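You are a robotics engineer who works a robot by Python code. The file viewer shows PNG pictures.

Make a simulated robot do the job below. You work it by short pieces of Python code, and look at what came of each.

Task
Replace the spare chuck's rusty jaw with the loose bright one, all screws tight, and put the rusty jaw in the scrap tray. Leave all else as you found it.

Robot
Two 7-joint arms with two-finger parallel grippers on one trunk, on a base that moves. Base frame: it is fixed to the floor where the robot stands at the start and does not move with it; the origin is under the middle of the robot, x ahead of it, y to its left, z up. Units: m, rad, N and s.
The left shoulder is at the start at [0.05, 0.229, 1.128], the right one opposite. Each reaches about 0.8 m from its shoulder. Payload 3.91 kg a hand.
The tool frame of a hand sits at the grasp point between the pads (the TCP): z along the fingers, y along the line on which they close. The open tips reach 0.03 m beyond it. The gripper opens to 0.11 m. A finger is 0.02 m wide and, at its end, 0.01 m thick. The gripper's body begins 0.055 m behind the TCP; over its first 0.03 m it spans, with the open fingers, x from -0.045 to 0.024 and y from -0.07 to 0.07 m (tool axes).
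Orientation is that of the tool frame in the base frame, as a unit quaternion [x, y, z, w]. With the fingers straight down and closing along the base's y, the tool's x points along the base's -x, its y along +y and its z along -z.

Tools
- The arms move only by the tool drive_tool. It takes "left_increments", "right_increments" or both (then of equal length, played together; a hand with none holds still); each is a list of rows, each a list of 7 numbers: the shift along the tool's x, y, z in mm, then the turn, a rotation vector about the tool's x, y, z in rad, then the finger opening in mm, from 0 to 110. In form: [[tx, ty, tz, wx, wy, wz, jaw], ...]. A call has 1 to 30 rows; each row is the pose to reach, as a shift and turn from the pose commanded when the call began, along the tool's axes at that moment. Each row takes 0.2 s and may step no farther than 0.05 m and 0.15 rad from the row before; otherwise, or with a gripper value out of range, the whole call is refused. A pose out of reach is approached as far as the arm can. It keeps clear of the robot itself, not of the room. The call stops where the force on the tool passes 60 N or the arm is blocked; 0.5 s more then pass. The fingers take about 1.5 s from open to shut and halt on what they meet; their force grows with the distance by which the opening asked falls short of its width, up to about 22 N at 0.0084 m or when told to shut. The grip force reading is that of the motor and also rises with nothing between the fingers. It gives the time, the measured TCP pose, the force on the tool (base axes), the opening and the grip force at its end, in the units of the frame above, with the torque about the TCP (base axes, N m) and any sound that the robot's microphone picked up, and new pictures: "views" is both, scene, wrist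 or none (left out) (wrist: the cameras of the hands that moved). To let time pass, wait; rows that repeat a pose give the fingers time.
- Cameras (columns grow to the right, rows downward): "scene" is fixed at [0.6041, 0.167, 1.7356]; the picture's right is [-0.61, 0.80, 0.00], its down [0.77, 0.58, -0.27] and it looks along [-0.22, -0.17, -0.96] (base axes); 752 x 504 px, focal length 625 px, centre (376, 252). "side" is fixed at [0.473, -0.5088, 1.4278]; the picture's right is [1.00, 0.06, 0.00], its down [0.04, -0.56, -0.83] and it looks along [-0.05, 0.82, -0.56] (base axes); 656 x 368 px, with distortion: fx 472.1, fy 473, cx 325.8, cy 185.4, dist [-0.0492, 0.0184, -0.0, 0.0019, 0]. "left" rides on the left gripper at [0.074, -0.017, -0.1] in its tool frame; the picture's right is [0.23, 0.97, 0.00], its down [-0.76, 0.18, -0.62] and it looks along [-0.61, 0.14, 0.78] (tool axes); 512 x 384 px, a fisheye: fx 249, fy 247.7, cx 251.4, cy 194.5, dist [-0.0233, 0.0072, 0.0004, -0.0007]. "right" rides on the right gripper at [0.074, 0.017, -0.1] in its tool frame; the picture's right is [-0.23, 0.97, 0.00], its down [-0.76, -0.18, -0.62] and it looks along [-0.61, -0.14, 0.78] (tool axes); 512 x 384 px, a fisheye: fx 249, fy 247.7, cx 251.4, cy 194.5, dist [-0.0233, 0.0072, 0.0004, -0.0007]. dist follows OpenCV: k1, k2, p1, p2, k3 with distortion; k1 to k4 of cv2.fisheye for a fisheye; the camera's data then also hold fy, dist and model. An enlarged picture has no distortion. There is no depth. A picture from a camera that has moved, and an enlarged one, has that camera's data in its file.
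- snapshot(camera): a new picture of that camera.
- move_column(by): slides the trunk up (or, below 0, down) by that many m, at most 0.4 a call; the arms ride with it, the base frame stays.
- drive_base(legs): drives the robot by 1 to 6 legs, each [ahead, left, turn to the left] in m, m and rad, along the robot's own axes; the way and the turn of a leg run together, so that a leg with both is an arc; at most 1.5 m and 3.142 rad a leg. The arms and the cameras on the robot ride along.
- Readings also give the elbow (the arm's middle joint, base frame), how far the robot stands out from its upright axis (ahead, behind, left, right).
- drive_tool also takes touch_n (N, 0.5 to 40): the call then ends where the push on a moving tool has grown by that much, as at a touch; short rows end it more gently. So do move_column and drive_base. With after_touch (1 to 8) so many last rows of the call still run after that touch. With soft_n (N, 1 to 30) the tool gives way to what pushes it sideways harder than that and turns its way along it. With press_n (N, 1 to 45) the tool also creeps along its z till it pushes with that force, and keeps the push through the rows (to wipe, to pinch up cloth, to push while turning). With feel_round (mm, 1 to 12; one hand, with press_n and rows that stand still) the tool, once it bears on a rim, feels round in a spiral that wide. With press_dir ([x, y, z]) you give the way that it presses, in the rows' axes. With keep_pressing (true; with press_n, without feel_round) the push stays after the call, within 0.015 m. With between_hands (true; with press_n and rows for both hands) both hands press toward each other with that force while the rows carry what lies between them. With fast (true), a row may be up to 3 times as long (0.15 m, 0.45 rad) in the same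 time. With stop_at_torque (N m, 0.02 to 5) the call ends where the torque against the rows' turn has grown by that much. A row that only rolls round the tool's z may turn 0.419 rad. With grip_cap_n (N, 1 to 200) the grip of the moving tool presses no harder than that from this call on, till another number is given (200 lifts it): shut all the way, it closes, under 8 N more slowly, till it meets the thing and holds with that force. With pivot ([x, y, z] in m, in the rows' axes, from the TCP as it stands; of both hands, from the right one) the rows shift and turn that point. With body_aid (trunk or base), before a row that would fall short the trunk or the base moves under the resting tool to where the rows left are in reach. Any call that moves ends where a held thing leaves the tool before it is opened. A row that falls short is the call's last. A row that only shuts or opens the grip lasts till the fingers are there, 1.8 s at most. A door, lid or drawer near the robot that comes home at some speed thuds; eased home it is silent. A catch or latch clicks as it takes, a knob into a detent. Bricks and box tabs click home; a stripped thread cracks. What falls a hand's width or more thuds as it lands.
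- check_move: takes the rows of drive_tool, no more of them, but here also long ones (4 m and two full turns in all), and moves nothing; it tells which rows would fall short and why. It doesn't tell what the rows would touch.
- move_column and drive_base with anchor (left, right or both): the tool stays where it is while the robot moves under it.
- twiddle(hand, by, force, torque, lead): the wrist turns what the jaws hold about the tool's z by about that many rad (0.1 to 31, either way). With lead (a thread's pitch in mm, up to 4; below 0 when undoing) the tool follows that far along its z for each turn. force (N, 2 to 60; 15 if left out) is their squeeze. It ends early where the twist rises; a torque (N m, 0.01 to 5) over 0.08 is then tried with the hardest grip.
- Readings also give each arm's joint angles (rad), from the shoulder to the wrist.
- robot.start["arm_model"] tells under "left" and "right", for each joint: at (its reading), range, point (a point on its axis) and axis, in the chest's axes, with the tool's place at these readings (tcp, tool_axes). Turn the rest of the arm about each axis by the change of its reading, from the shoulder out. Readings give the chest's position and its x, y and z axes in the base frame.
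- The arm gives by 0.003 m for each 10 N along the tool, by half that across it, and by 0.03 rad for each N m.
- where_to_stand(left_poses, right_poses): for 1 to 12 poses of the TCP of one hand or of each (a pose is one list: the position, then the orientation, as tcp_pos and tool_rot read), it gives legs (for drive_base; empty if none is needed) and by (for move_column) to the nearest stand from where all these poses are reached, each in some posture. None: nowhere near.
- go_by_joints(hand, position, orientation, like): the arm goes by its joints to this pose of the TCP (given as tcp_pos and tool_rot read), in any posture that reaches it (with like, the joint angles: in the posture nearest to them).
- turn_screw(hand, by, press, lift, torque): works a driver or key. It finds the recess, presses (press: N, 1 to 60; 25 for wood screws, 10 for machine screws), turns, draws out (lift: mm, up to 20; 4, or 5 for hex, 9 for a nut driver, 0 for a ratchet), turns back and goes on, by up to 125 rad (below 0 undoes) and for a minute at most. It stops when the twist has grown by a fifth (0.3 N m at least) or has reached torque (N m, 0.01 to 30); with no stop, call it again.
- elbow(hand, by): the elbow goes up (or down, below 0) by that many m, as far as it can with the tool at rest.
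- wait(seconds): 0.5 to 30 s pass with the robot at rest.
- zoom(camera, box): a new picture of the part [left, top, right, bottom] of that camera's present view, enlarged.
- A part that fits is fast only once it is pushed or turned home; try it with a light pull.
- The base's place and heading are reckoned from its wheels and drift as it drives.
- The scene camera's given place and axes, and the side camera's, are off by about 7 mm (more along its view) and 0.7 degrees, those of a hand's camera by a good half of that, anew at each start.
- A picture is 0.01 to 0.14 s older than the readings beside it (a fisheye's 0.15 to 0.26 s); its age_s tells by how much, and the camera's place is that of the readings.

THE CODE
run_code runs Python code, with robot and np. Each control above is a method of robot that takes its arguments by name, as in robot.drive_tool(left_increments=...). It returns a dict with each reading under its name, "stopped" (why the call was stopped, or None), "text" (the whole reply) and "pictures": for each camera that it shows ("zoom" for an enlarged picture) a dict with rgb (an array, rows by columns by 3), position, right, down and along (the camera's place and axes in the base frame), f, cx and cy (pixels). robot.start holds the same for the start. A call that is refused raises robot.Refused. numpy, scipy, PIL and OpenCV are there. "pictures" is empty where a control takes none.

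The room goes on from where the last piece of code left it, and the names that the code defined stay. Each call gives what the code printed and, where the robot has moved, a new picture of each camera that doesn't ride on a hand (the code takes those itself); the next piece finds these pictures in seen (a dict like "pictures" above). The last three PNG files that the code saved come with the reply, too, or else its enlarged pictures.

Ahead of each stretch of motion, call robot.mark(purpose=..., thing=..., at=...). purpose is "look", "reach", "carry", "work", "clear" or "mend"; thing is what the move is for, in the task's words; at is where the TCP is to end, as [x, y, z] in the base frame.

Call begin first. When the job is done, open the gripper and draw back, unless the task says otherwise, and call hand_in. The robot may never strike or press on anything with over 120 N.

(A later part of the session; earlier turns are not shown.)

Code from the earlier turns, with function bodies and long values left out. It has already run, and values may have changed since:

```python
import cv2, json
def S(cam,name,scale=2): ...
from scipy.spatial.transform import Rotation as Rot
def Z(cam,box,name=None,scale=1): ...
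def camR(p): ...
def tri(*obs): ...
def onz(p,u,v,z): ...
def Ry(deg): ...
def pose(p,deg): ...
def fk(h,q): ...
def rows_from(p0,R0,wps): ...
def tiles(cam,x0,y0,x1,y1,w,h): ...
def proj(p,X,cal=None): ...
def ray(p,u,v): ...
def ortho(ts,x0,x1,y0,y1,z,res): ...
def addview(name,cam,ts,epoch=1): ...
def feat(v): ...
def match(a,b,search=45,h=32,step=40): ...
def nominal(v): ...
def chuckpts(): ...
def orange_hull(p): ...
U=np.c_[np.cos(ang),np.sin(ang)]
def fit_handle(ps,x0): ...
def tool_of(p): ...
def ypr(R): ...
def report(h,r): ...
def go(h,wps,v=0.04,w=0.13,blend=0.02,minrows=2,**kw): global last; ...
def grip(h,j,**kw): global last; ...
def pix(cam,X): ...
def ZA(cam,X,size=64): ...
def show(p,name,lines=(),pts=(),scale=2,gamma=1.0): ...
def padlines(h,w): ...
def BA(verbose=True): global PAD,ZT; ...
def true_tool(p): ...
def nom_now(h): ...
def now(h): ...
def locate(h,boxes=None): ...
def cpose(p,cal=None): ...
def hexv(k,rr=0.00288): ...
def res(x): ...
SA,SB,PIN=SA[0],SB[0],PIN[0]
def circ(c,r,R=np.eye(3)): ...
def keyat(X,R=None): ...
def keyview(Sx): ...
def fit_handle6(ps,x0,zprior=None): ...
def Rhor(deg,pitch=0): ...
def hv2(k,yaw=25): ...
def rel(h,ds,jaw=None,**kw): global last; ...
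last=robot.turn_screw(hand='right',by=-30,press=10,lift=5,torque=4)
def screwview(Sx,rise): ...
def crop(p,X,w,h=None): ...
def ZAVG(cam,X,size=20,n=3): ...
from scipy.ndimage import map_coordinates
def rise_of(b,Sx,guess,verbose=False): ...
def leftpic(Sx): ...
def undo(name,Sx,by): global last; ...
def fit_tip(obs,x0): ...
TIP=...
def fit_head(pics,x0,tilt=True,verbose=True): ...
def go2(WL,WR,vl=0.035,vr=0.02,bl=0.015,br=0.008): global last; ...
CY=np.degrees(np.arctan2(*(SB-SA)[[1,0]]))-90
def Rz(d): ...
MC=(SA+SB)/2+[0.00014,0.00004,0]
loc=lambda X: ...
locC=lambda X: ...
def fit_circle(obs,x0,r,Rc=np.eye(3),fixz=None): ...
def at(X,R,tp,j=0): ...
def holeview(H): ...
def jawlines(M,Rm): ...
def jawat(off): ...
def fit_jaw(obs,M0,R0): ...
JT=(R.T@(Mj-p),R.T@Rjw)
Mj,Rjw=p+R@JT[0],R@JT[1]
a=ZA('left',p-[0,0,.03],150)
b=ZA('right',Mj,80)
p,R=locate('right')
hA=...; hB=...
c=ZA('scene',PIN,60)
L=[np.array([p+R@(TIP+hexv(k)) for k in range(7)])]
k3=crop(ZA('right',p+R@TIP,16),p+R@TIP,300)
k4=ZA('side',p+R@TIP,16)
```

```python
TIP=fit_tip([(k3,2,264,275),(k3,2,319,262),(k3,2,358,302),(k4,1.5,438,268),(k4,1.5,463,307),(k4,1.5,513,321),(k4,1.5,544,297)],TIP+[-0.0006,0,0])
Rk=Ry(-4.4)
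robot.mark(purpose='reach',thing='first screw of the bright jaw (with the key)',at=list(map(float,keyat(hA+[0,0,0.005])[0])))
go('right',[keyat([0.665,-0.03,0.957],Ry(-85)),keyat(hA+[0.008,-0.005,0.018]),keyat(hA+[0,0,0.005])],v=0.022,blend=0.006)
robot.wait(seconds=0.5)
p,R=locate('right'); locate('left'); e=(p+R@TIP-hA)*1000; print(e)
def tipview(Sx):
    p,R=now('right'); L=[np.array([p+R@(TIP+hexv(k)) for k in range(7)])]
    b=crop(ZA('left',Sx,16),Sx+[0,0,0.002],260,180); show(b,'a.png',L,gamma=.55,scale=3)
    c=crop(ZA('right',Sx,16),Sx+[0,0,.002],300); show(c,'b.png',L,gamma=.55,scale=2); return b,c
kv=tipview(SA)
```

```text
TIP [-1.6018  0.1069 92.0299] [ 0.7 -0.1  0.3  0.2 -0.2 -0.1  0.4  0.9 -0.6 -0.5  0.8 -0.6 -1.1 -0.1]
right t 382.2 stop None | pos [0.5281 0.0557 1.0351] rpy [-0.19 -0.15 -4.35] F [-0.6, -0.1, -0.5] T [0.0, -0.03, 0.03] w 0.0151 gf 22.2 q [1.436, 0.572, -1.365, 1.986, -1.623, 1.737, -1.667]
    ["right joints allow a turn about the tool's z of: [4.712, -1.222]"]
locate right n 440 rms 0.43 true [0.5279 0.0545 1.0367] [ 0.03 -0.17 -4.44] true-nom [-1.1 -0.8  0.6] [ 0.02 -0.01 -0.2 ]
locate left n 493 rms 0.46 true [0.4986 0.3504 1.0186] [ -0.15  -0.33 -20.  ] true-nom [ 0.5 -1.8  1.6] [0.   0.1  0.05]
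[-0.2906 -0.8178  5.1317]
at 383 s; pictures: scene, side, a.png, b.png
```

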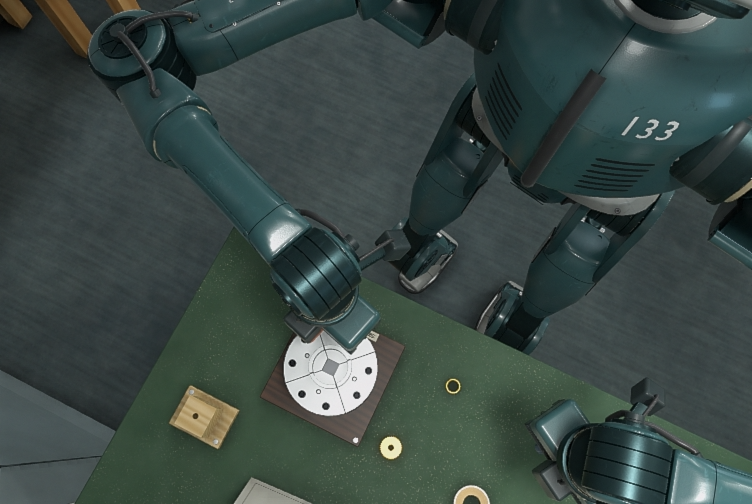

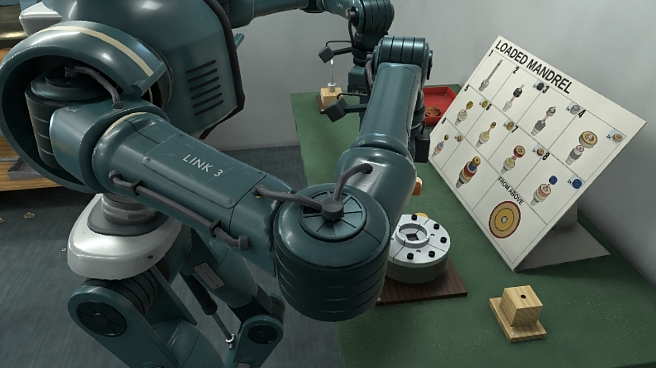

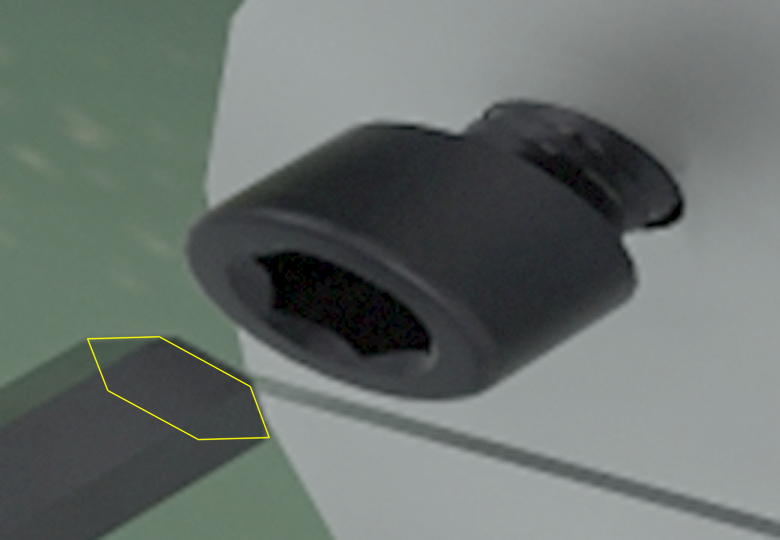

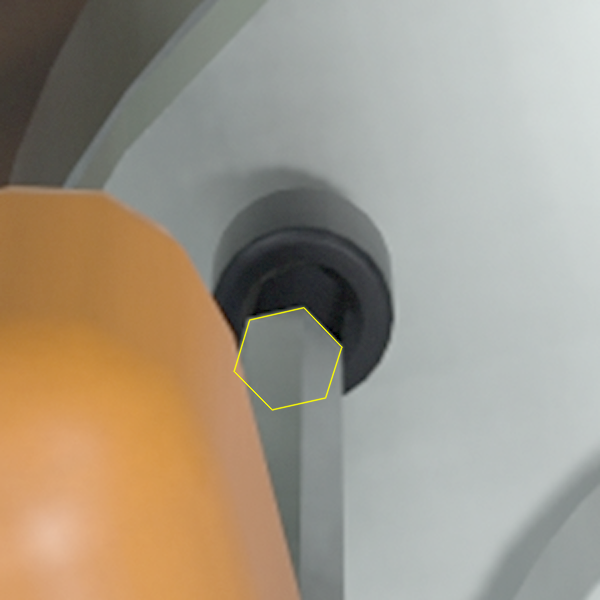

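```python
def height(Sx,guess):
    pics=[ZA('left',Sx,16)]; best=None
    a=np.linspace(0,2*np.pi,90,endpoint=False); ring=np.c_[np.cos(a),np.sin(a),0*a]
    M=np.concatenate([ring*r+[0,0,z] for r,z in[(0.0044,0),(0.0049,-0.0005),(0.0049,-0.0055),(0.0044,-0.006)]]); pc=pics[0]
    g=np.log(cv2.GaussianBlur(pc['rgb'].astype(np.float32),(0,0),0.7).max(2)+15); zs=np.arange(-0.001,0.005,0.00004); sc=[]
    for z in zs:
        uv=proj(pc,M+Sx+[0.00015,0.00006,z]); k=(uv@U.T).argmax(0); q=uv[k]
        f=lambda P:map_coordinates(g,P[:,::-1].T,order=1)
        sc.append(np.clip(f(q+1.0*U)-f(q-1.0*U),0,0.6).mean())
    return round(1000*zs[np.argmax(sc)],2),round(max(sc),2)
def drive(Sx,by,torque=1.0):
    global last
    last=robot.turn_screw(hand='right',by=by,press=10,lift=5,torque=torque); report('right',last)
    p,R=locate('right'); locate('left'); print('tip-screw0',((p+R@TIP-Sx)*1000).round(2),'head height',height(Sx,0)); return tipview(Sx)
print(height(SA,0),height(SB,0))
robot.mark(purpose='work',thing='first screw of the bright jaw',at=list(map(float,keyat(SA+[0,0,0.002])[0])))
kv=drive(SA,20)
```

```text
(np.float64(4.2), np.float32(0.36)) (np.float64(4.4), np.float32(0.39))
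right t 444.3 stop None | pos [0.5297 0.055  1.0327] rpy [ -0.46   1.13 121.28] F [-0.8, 0.1, -0.5] T [0.04, 0.01, -0.02] w 0.0151 gf 21.8 q [1.299, 0.532, -1.223, 1.986, -1.728, 1.861, 2.41]
    ['turned: 8.221']
locate right n 227 rms 0.57 true [0.5297 0.0547 1.031 ] [ -0.27   1.03 121.34] true-nom [-1.1 -1.1 -1.1] [ 0.17 -0.11 -0.14]
locate left n 494 rms 0.46 true [0.4986 0.3503 1.0189] [ -0.14  -0.34 -20.  ] true-nom [ 0.5 -1.9  1.6] [0.01 0.11 0.05]
tip-screw0 [ 0.04 -0.36  3.72] head height (np.float64(2.32), np.float32(0.34))
at 444 s; pictures: scene, side, a.png, b.png
```

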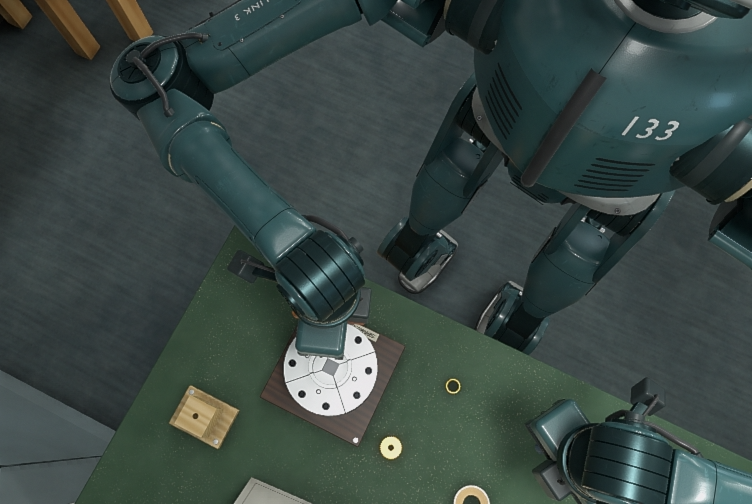

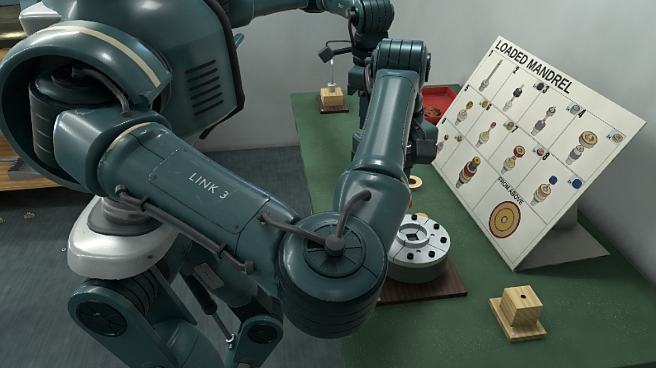

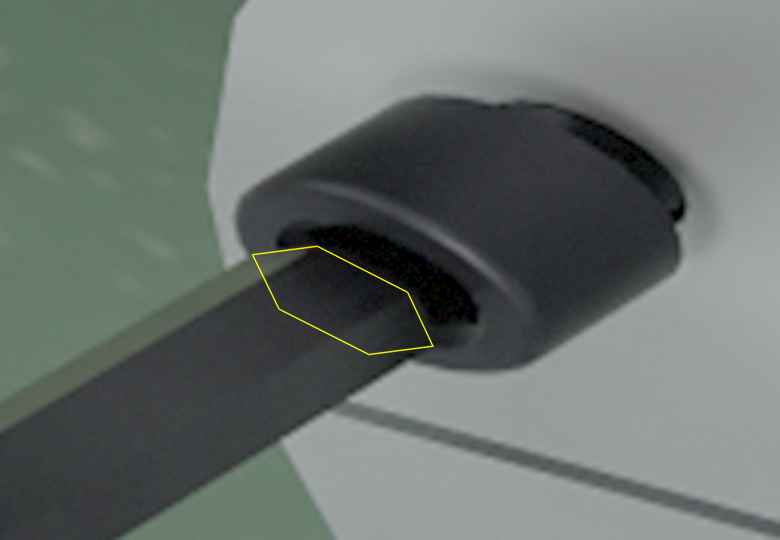

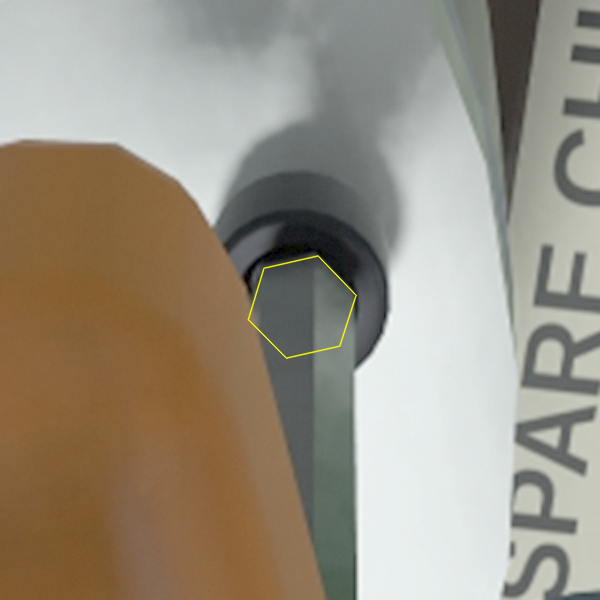

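```python
p,R=now('right'); Rk=Ry(-104.4); TIP=np.array([-0.0014,0.0,0.092])
robot.mark(purpose='reach',thing='second screw of the bright jaw (with the key)',at=list(map(float,keyat(hB+[0,0,0.005])[0])))
go('right',[(p+[0,0,0.008],R,0),keyat(hB+[0,0,0.008]),keyat(hB+[0,0,0.005])],v=0.01,w=0.14,blend=0.002)
robot.wait(seconds=0.5)
p,R=locate('right'); locate('left'); e=(p+R@TIP-hB)*1000; print(e); kv=tipview(SB)
if np.hypot(*e[:2])<1.5 and 3<e[2]<10:
    robot.mark(purpose='work',thing='second screw of the bright jaw',at=list(map(float,keyat(SB+[0,0,0.002])[0])))
    kv=drive(SB,30)
```

```text
right t 448.8 stop None | pos [0.5228 0.0899 1.0366] rpy [  -0.11   -0.16 -104.47] F [0.2, -0.5, -0.3] T [0.01, 0.0, -0.01] w 0.0151 gf 21.9 q [1.471, 0.464, -1.403, 1.941, -1.611, 1.716, 0.148]
    ["right joints allow a turn about the tool's z of: [2.793, -3.142]"]
locate right n 296 rms 0.31 true [0.5234 0.0898 1.0382] [   0.06   -0.03 -104.53] true-nom [-0.6 -1.1  0.2] [-0.06  0.07 -0.1 ]
locate left n 487 rms 0.47 true [0.4986 0.3504 1.0186] [ -0.14  -0.33 -20.01] true-nom [ 0.5 -1.8  1.5] [0.01 0.1  0.05]
[-0.1365 -0.2153  6.6743]
right t 507.0 stop None | pos [0.5226 0.0884 1.0325] rpy [ -0.22   1.15 128.01] F [0.2, 0.8, 0.1] T [0.01, 0.01, 0.04] w 0.0151 gf 21.8 q [1.356, 0.442, -1.297, 1.955, -1.705, 1.824, 2.377]
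    ['turned: 7.697']
locate right n 219 rms 0.48 true [0.5227 0.0883 1.0323] [ -0.2    1.17 127.89] true-nom [-0.4 -1.1  0. ] [ 0.01 -0.07 -0.22]
locate left n 479 rms 0.48 true [0.4985 0.3504 1.0189] [ -0.14  -0.35 -20.01] true-nom [ 0.4 -1.8  1.7] [0.01 0.09 0.05]
tip-screw0 [ 0.15 -0.42  5.05] head height (np.float64(2.56), np.float32(0.31))
at 507 s; pictures: scene, side, a.png, b.png
```

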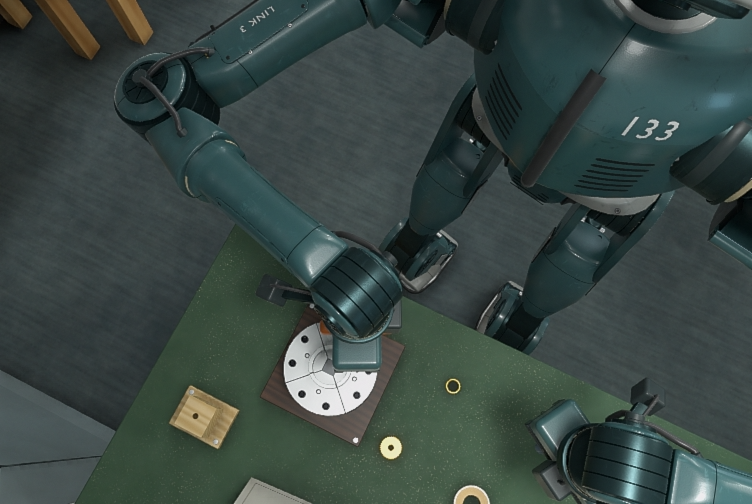

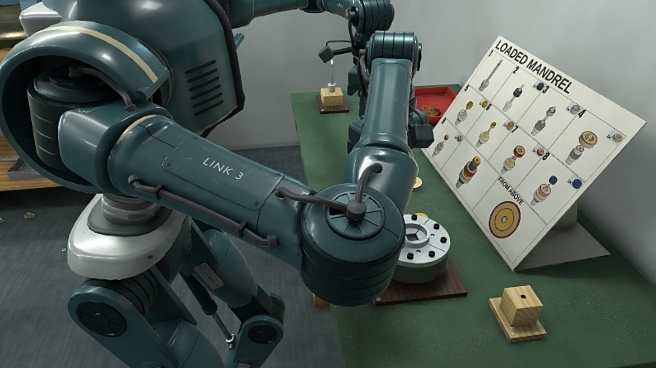

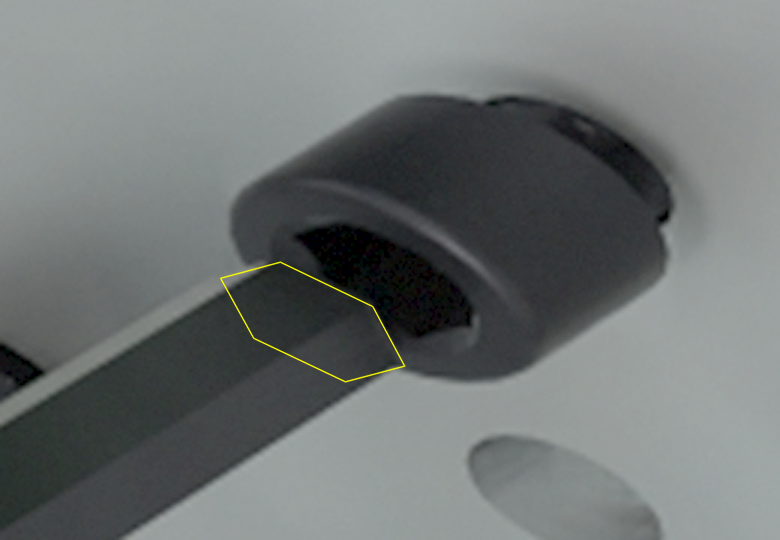

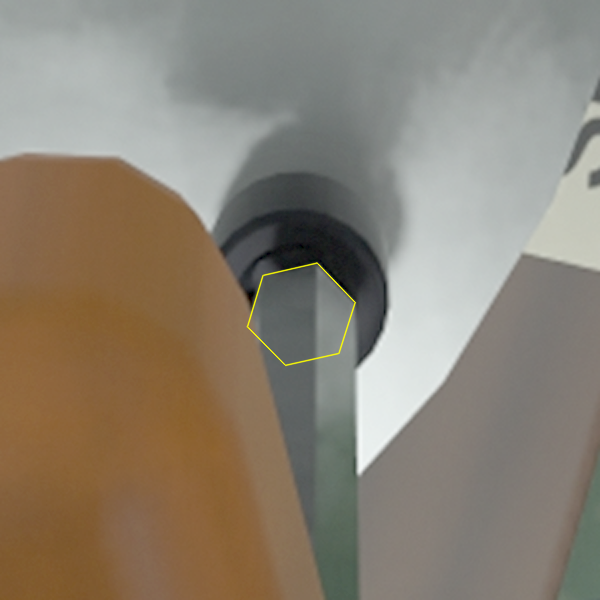

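```python
kv=drive(SB,30,torque=1.0)
```

```text
right t 558.3 stop the grip bears no more twist | pos [0.5243 0.0893 1.0247] rpy [  -0.11    1.21 -145.48] F [0.3, -0.1, 0.7] T [0.02, -0.03, -0.01] w 0.0152 gf 21.7 q [1.431, 0.478, -1.401, 1.962, -1.663, 1.698, 0.862]
    ['turned: 16.703', 'stopped: the grip bears no more twist']
locate right n 401 rms 0.35 true [0.5234 0.0885 1.024 ] [  -0.08    1.15 -145.34] true-nom [-1.3 -1.9 -0.7] [-0.04 -0.07 -0.09]
locate left n 491 rms 0.48 true [0.4986 0.3503 1.0185] [ -0.14  -0.32 -20.01] true-nom [ 0.6 -1.9  1.3] [0.01 0.11 0.05]
tip-screw0 [ 0.63  0.36 -3.26] head height (np.float64(0.12), np.float32(0.4))
at 558 s; pictures: scene, side, a.png, b.png
```

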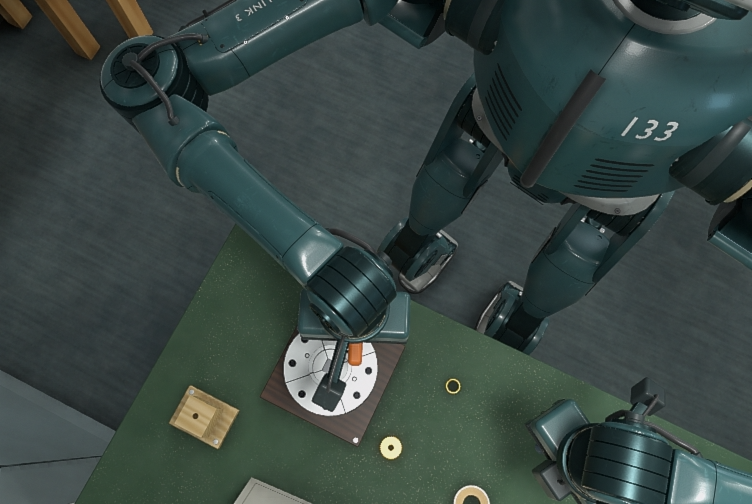

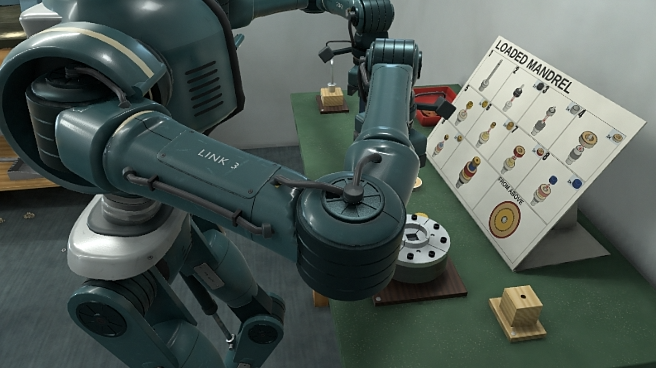

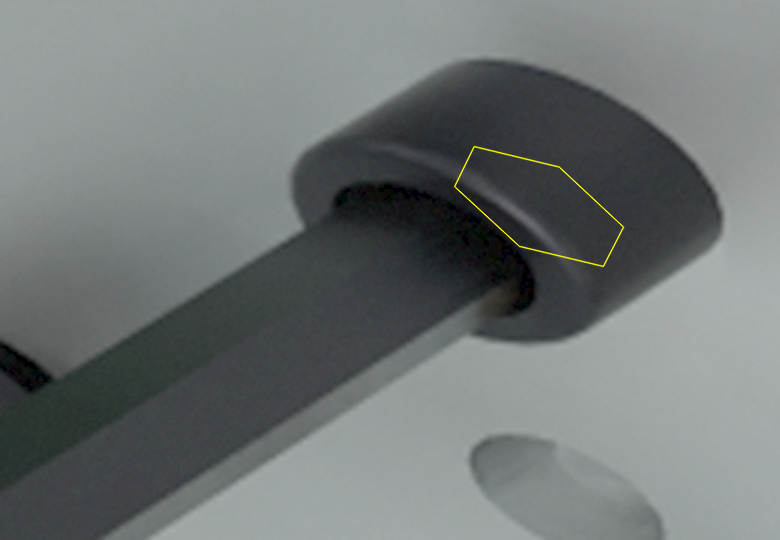

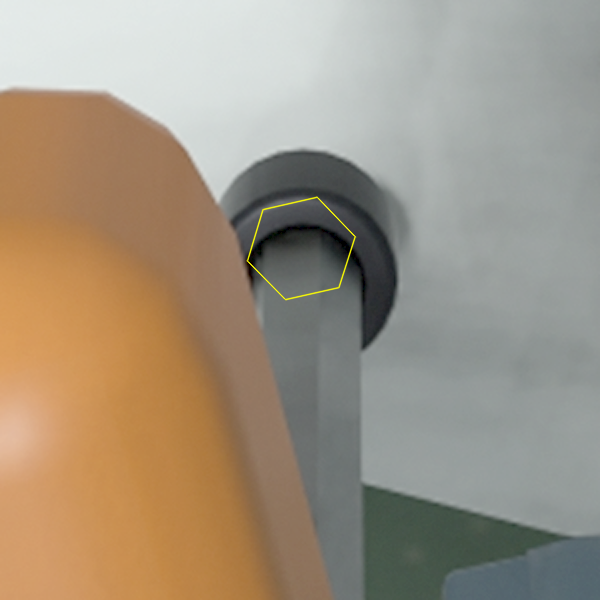

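```python
def keyyaw():
    p,R=locate('right'); locate('left')
    pics=[ZA('left',p,90)]; pc=ZA('right',p+R@[0.02,0,0],200); return p,R,pics[0],pc
def twist(angles,**kw):
    global last
    ax=(TIP-np.array([0,0,-0.006])); ax=ax/np.linalg.norm(ax)
    rows=[[0.,0.,0.]+list(map(float,ax*a))+[0.] for a in angles]
    last=robot.drive_tool(right_increments=rows,pivot=list(map(float,TIP)),**kw); return report('right',last)
p0_,R0_,l_0,r_0=keyyaw()
twist([0.05,0.10,0.15,0.20,0.20,0.20,0.20],press_n=8,stop_at_torque=0.9)
p1_,R1_,l_1,r_1=keyyaw()
show(r_0,'a.png',scale=1.5); show(r_1,'b.png',scale=1.5); show(l_1,'c.png',scale=1.5)
```

```text
locate right n 399 rms 0.31 true [0.5234 0.0885 1.024 ] [  -0.09    1.15 -145.34] true-nom [-1.3 -1.9 -0.7] [-0.04 -0.07 -0.09]
locate left n 494 rms 0.41 true [0.4986 0.3503 1.0185] [ -0.15  -0.32 -20.01] true-nom [ 0.6 -1.9  1.3] [0.   0.11 0.05]
right t 560.6 stop None | pos [0.5228 0.0878 1.0242] rpy [  -0.01    1.32 -155.87] F [0.9, 0.3, 9.2] T [0.0, 0.09, 0.43] w 0.0155 gf 21.7 q [1.426, 0.475, -1.398, 1.962, -1.674, 1.705, 1.047]
    ["right joints allow a turn about the tool's z of: [1.92, -4.014]"]
locate right n 443 rms 0.34 true [0.5235 0.0888 1.0239] [  -0.      1.32 -155.9 ] true-nom [-0.6 -1.  -1. ] [-0.02 -0.07 -0.11]
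locate left n 465 rms 0.48 true [0.4983 0.3504 1.0187] [ -0.14  -0.35 -20.  ] true-nom [ 0.6 -1.8  1.3] [0.   0.11 0.05]
at 561 s; pictures: scene, side, a.png, b.png, c.png
```

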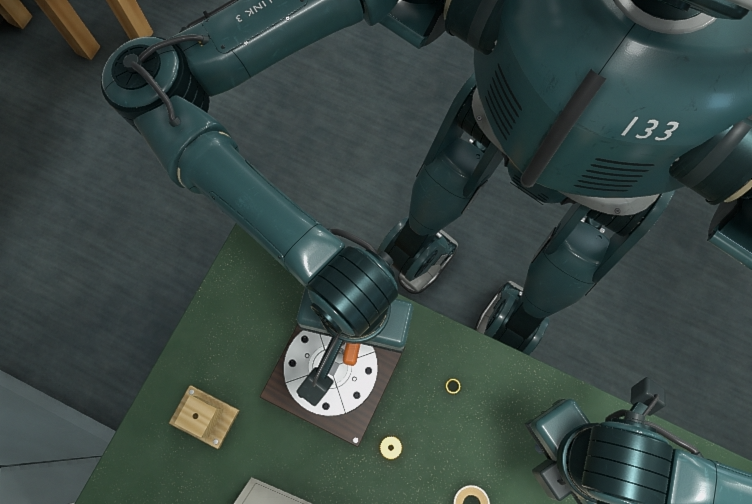

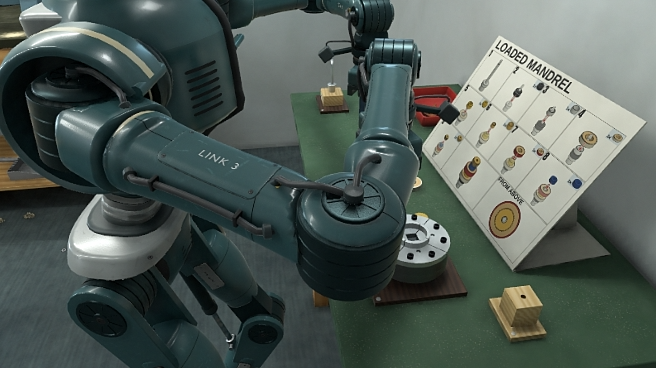

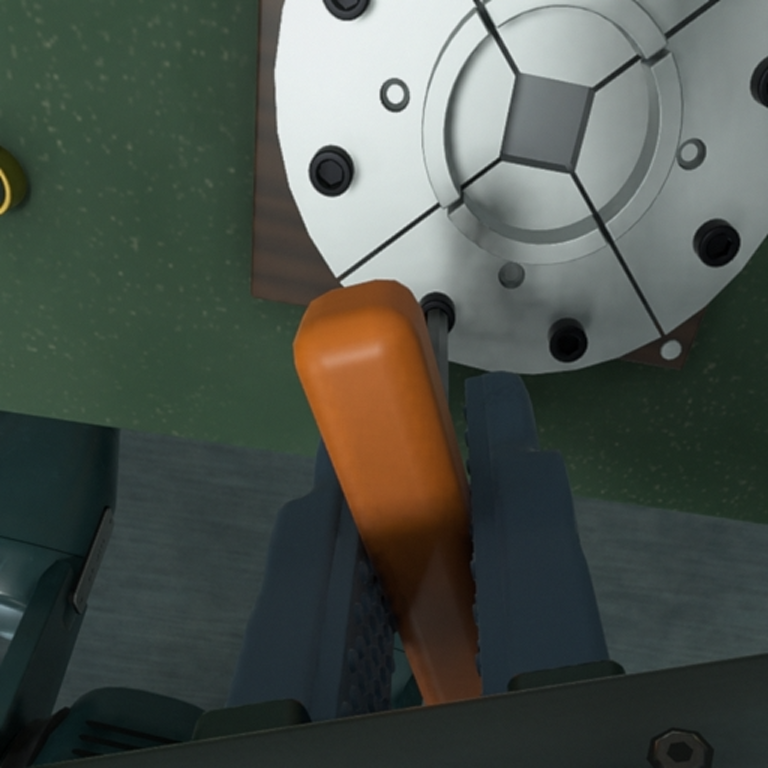

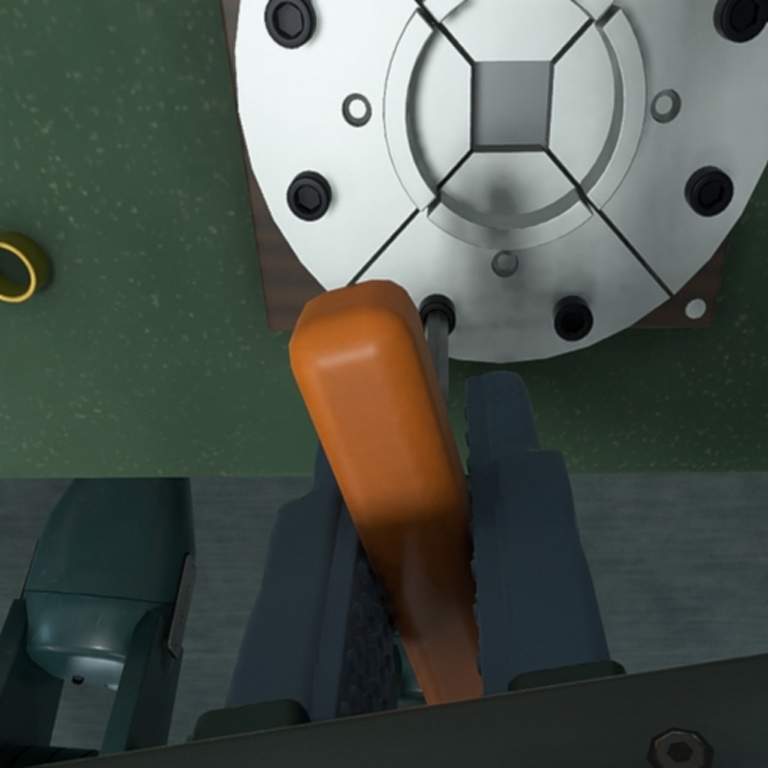

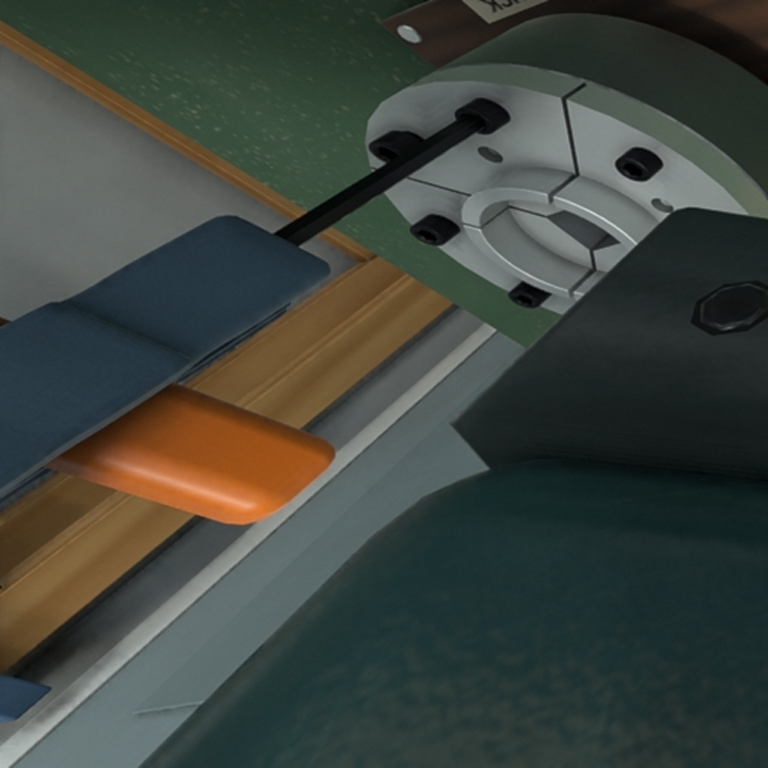

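```python
def handle_rel(pc,ref):
    """turn of the handle in the grip (deg), from the shift of its near end in the hand camera"""
    def left_edge(q):
        H=orange_hull(q); k=H[:,0].argmin(); o=np.array([(H[k,0]-q['cx'])/q['f']]); return o[0]
    return round(np.degrees(-(left_edge(pc)-left_edge(ref))*0.094/0.038),1)
print(handle_rel(r_1,r_0))
twist([0.05,0.10,0.15,0.15,0.15,0.15],press_n=8,stop_at_torque=0.5)
p2_,R2_,l_2,r_2=keyyaw(); print(handle_rel(r_2,r_0))
show(r_2,'a.png',scale=1.5); show(l_2,'c.png',scale=1.5)
```

```text
0.8
right t 562.0 stop None | pos [0.5236 0.0884 1.0222] rpy [  -0.11    1.19 -164.51] F [-1.0, -1.0, 8.3] T [0.04, -0.03, 0.56] w 0.0156 gf 22.4 q [1.421, 0.471, -1.393, 1.96, -1.676, 1.712, 1.196]
    ["right joints allow a turn about the tool's z of: [1.745, -4.189]"]
locate right n 438 rms 0.37 true [0.5236 0.0888 1.0238] [  -0.07    1.21 -164.5 ] true-nom [-0.6 -0.6  0.5] [ 0.03 -0.06 -0.1 ]
locate left n 483 rms 0.48 true [0.4981 0.3503 1.0189] [ -0.13  -0.36 -20.  ] true-nom [ 0.4 -1.8  1.5] [0.   0.1  0.05]
2.2
at 562 s; pictures: scene, side, a.png, c.png
```

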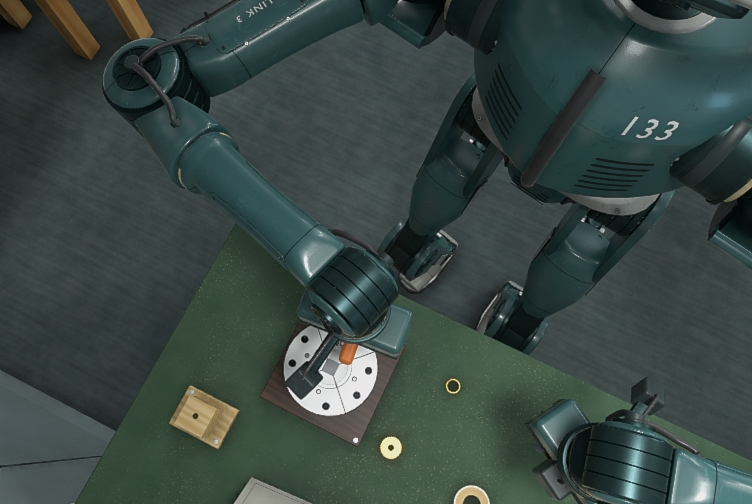

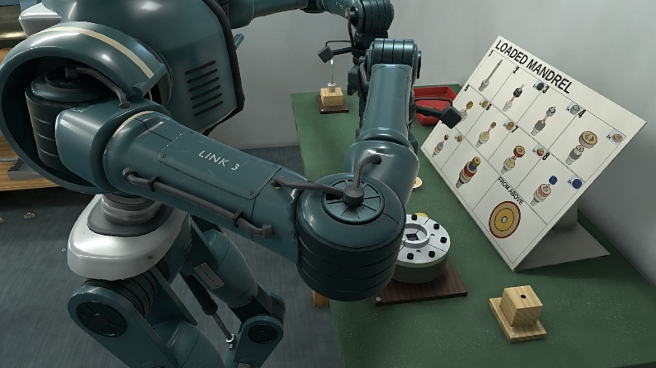

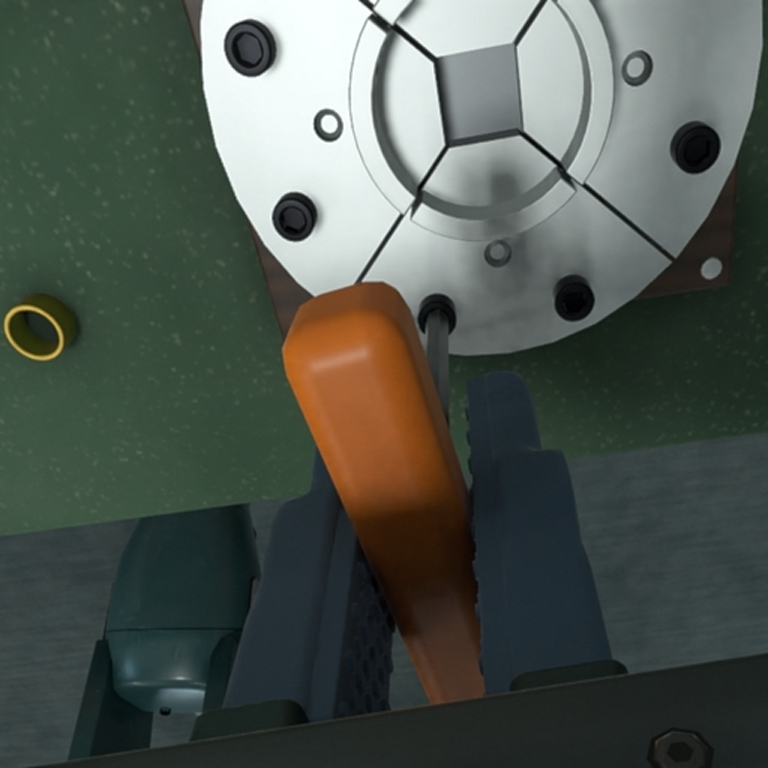

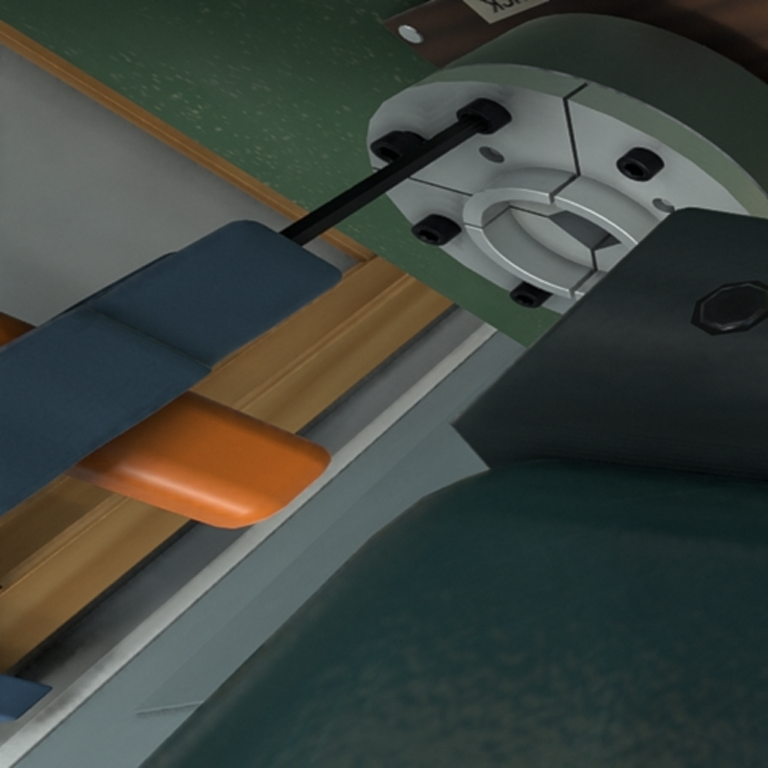

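```python
twist([0.06,0.12,0.18,0.24,0.24,0.24,0.24],press_n=8,stop_at_torque=0.3)
p3_,R3_,l_3,r_3=keyyaw(); print(handle_rel(r_3,r_0))
show(r_3,'a.png',scale=1.5)
```

```text
right t 563.6 stop None | pos [0.5247 0.0886 1.0246] rpy [  -0.26    1.29 -177.93] F [0.7, -1.7, 8.7] T [-0.05, 0.1, 0.61] w 0.0179 gf 22.1 q [1.412, 0.471, -1.386, 1.962, -1.682, 1.719, 1.431]
    ["right joints allow a turn about the tool's z of: [1.571, -4.363]"]
locate right n 465 rms 0.4 true [0.5236 0.0887 1.0234] [  -0.33    1.23 -177.98] true-nom [-1.7 -0.5 -0.7] [-0.03 -0.11 -0.16]
locate left n 463 rms 0.47 true [0.4984 0.3503 1.0187] [ -0.13  -0.35 -20.01] true-nom [ 0.7 -1.8  1.3] [-0.    0.11  0.05]
7.6
at 564 s; pictures: scene, side, a.png
```

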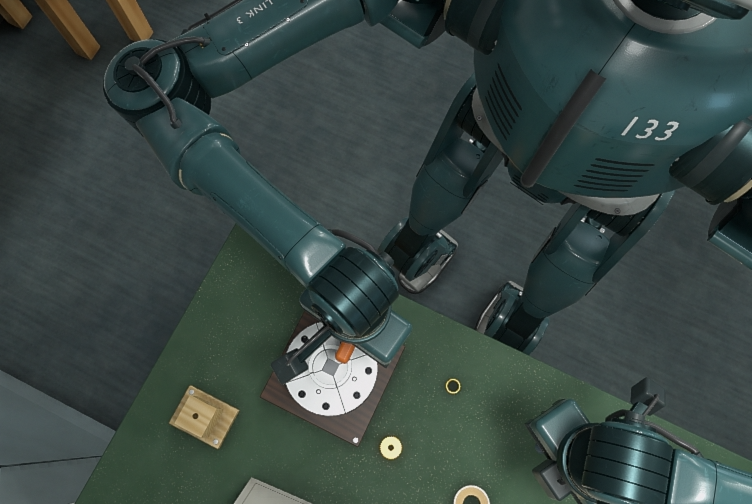

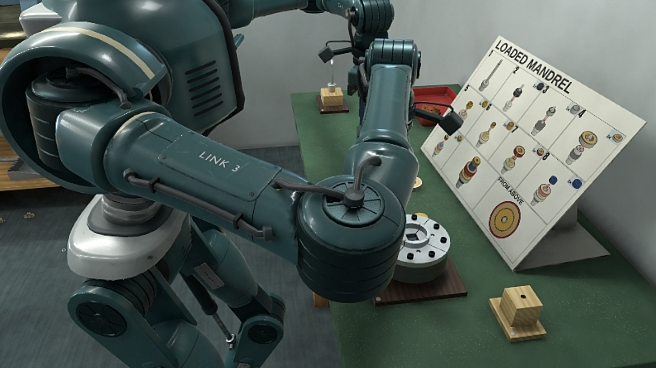

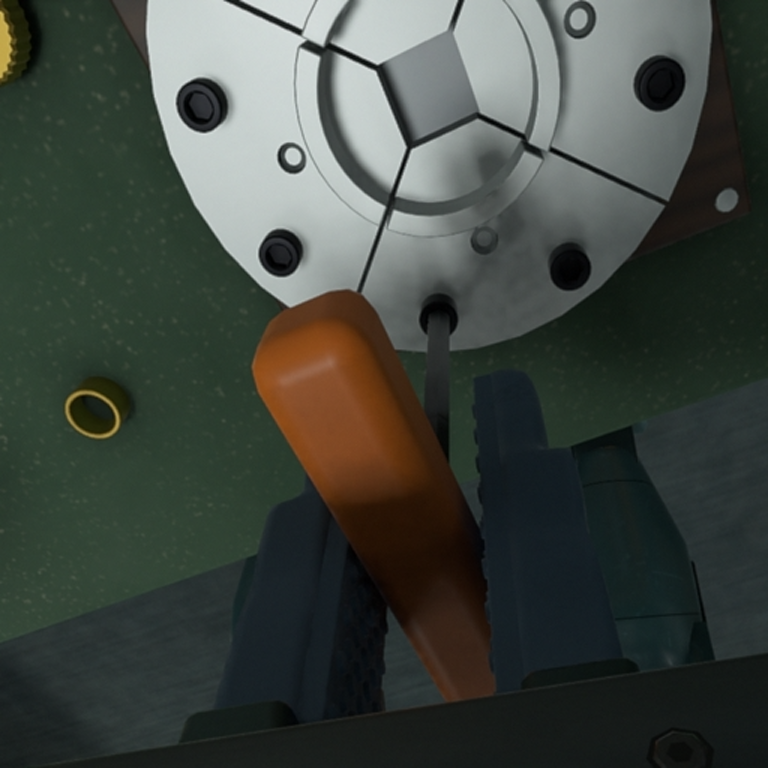

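```python
c=crop(ZAVG('right',SB,16,4),SB,160); show(c,'a.png',gamma=.4,scale=5)
b=crop(ZAVG('left',SB,16,4),SB,200,140); show(b,'b.png',gamma=.4,scale=5)
```

```text
at 564 s; pictures: a.png, b.png
```

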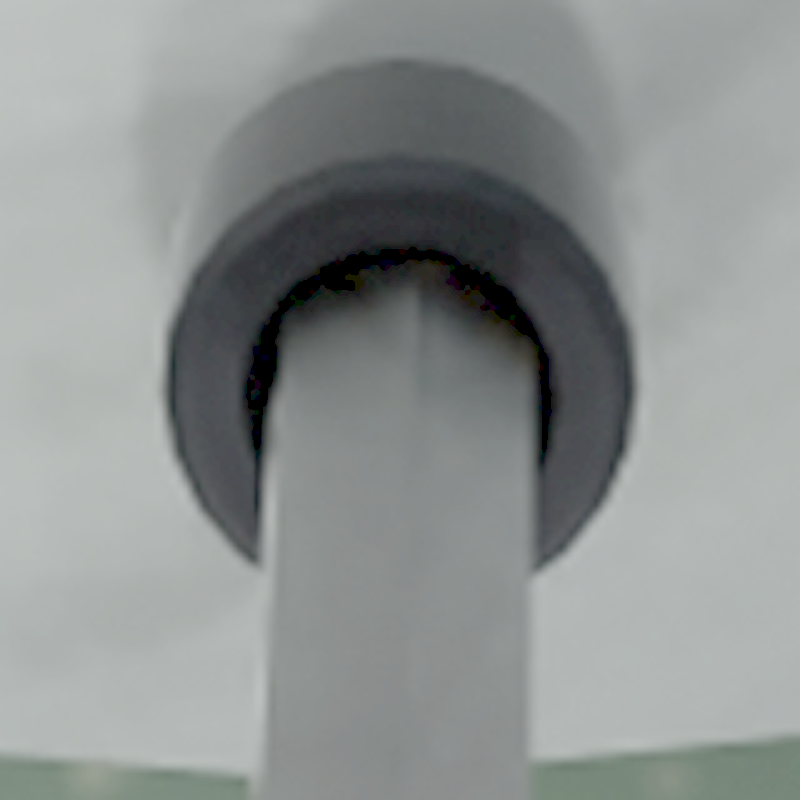

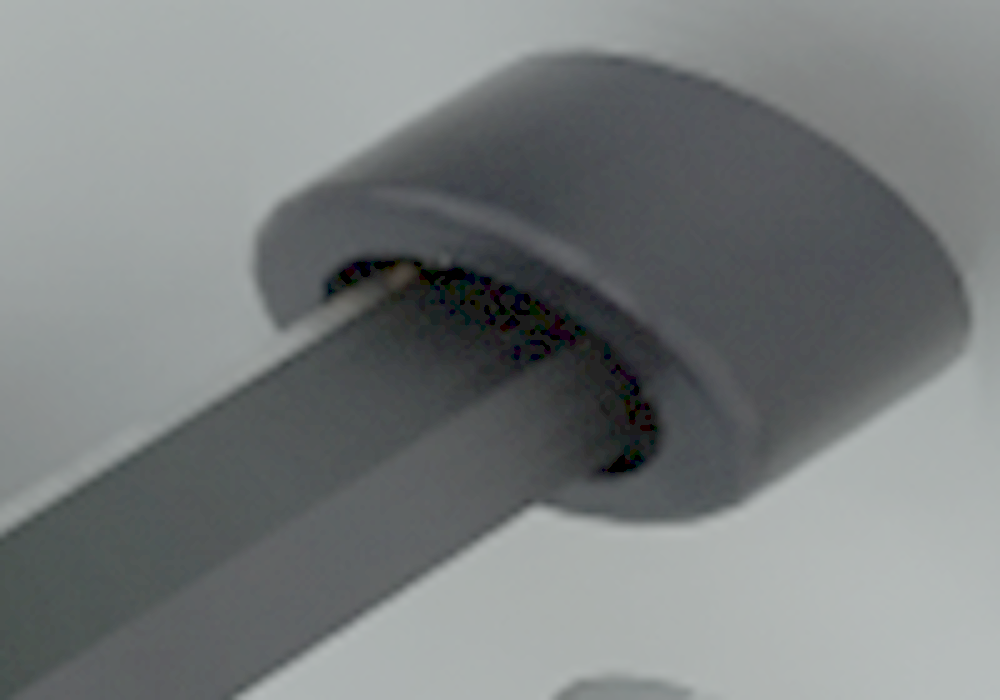

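```python
def key_yaw():
    p,R=locate('right'); pc=ZA('right',p+R@[0.02,0,0],200); d=handle_rel(pc,r_0); y=ypr(R)[2]; print('handle in grip',d,'key yaw',round(y+d,1)); show(pc,'a.png',scale=1.2)
twist([0.06,0.12,0.18,0.24,0.24,0.24,0.24,0.24],press_n=8,stop_at_torque=0.4); key_yaw()
```

```text
right t 565.9 stop None | pos [0.5224 0.0883 1.0217] rpy [ -0.4    0.93 168.13] F [-0.7, -1.9, 6.7] T [0.09, -0.14, 0.7] w 0.0207 gf 22.4 q [1.403, 0.466, -1.377, 1.957, -1.686, 1.731, 1.674]
    ["right joints allow a turn about the tool's z of: [1.396, -4.712]"]
locate right n 439 rms 0.43 true [0.5236 0.0887 1.023 ] [ -0.33   1.01 168.07] true-nom [-0.4 -0.1  0.6] [ 0.07 -0.03 -0.21]
handle in grip 12.2 key yaw 180.3
at 566 s; pictures: scene, side, a.png
```

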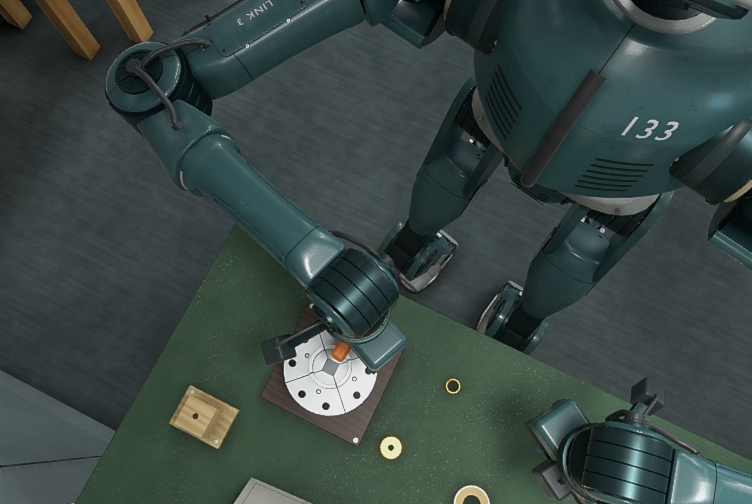

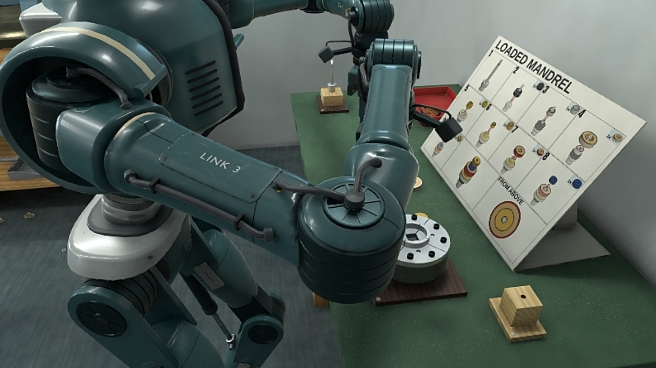

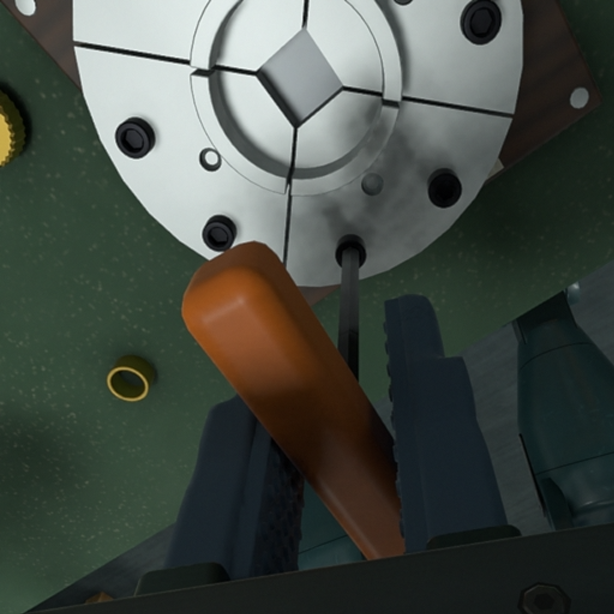

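```python
twist([0.07,0.14,0.21,0.28,0.35,0.40,0.40,0.40,0.40,0.40],press_n=8,stop_at_torque=0.4); key_yaw()
```

```text
right t 569.2 stop None | pos [0.5246 0.0885 1.0226] rpy [ -0.53   1.13 145.67] F [0.9, -1.1, 8.8] T [-0.14, 0.13, 0.75] w 0.0247 gf 21.8 q [1.388, 0.463, -1.363, 1.957, -1.696, 1.747, 2.063]
    ["right joints allow a turn about the tool's z of: [0.873, -5.061]"]
locate right n 290 rms 0.47 true [0.5236 0.0886 1.0223] [ -0.61   0.87 145.7 ] true-nom [-1.5  0.   0.2] [-0.01 -0.26 -0.18]
handle in grip 17.6 key yaw 163.3
at 569 s; pictures: scene, side, a.png
```

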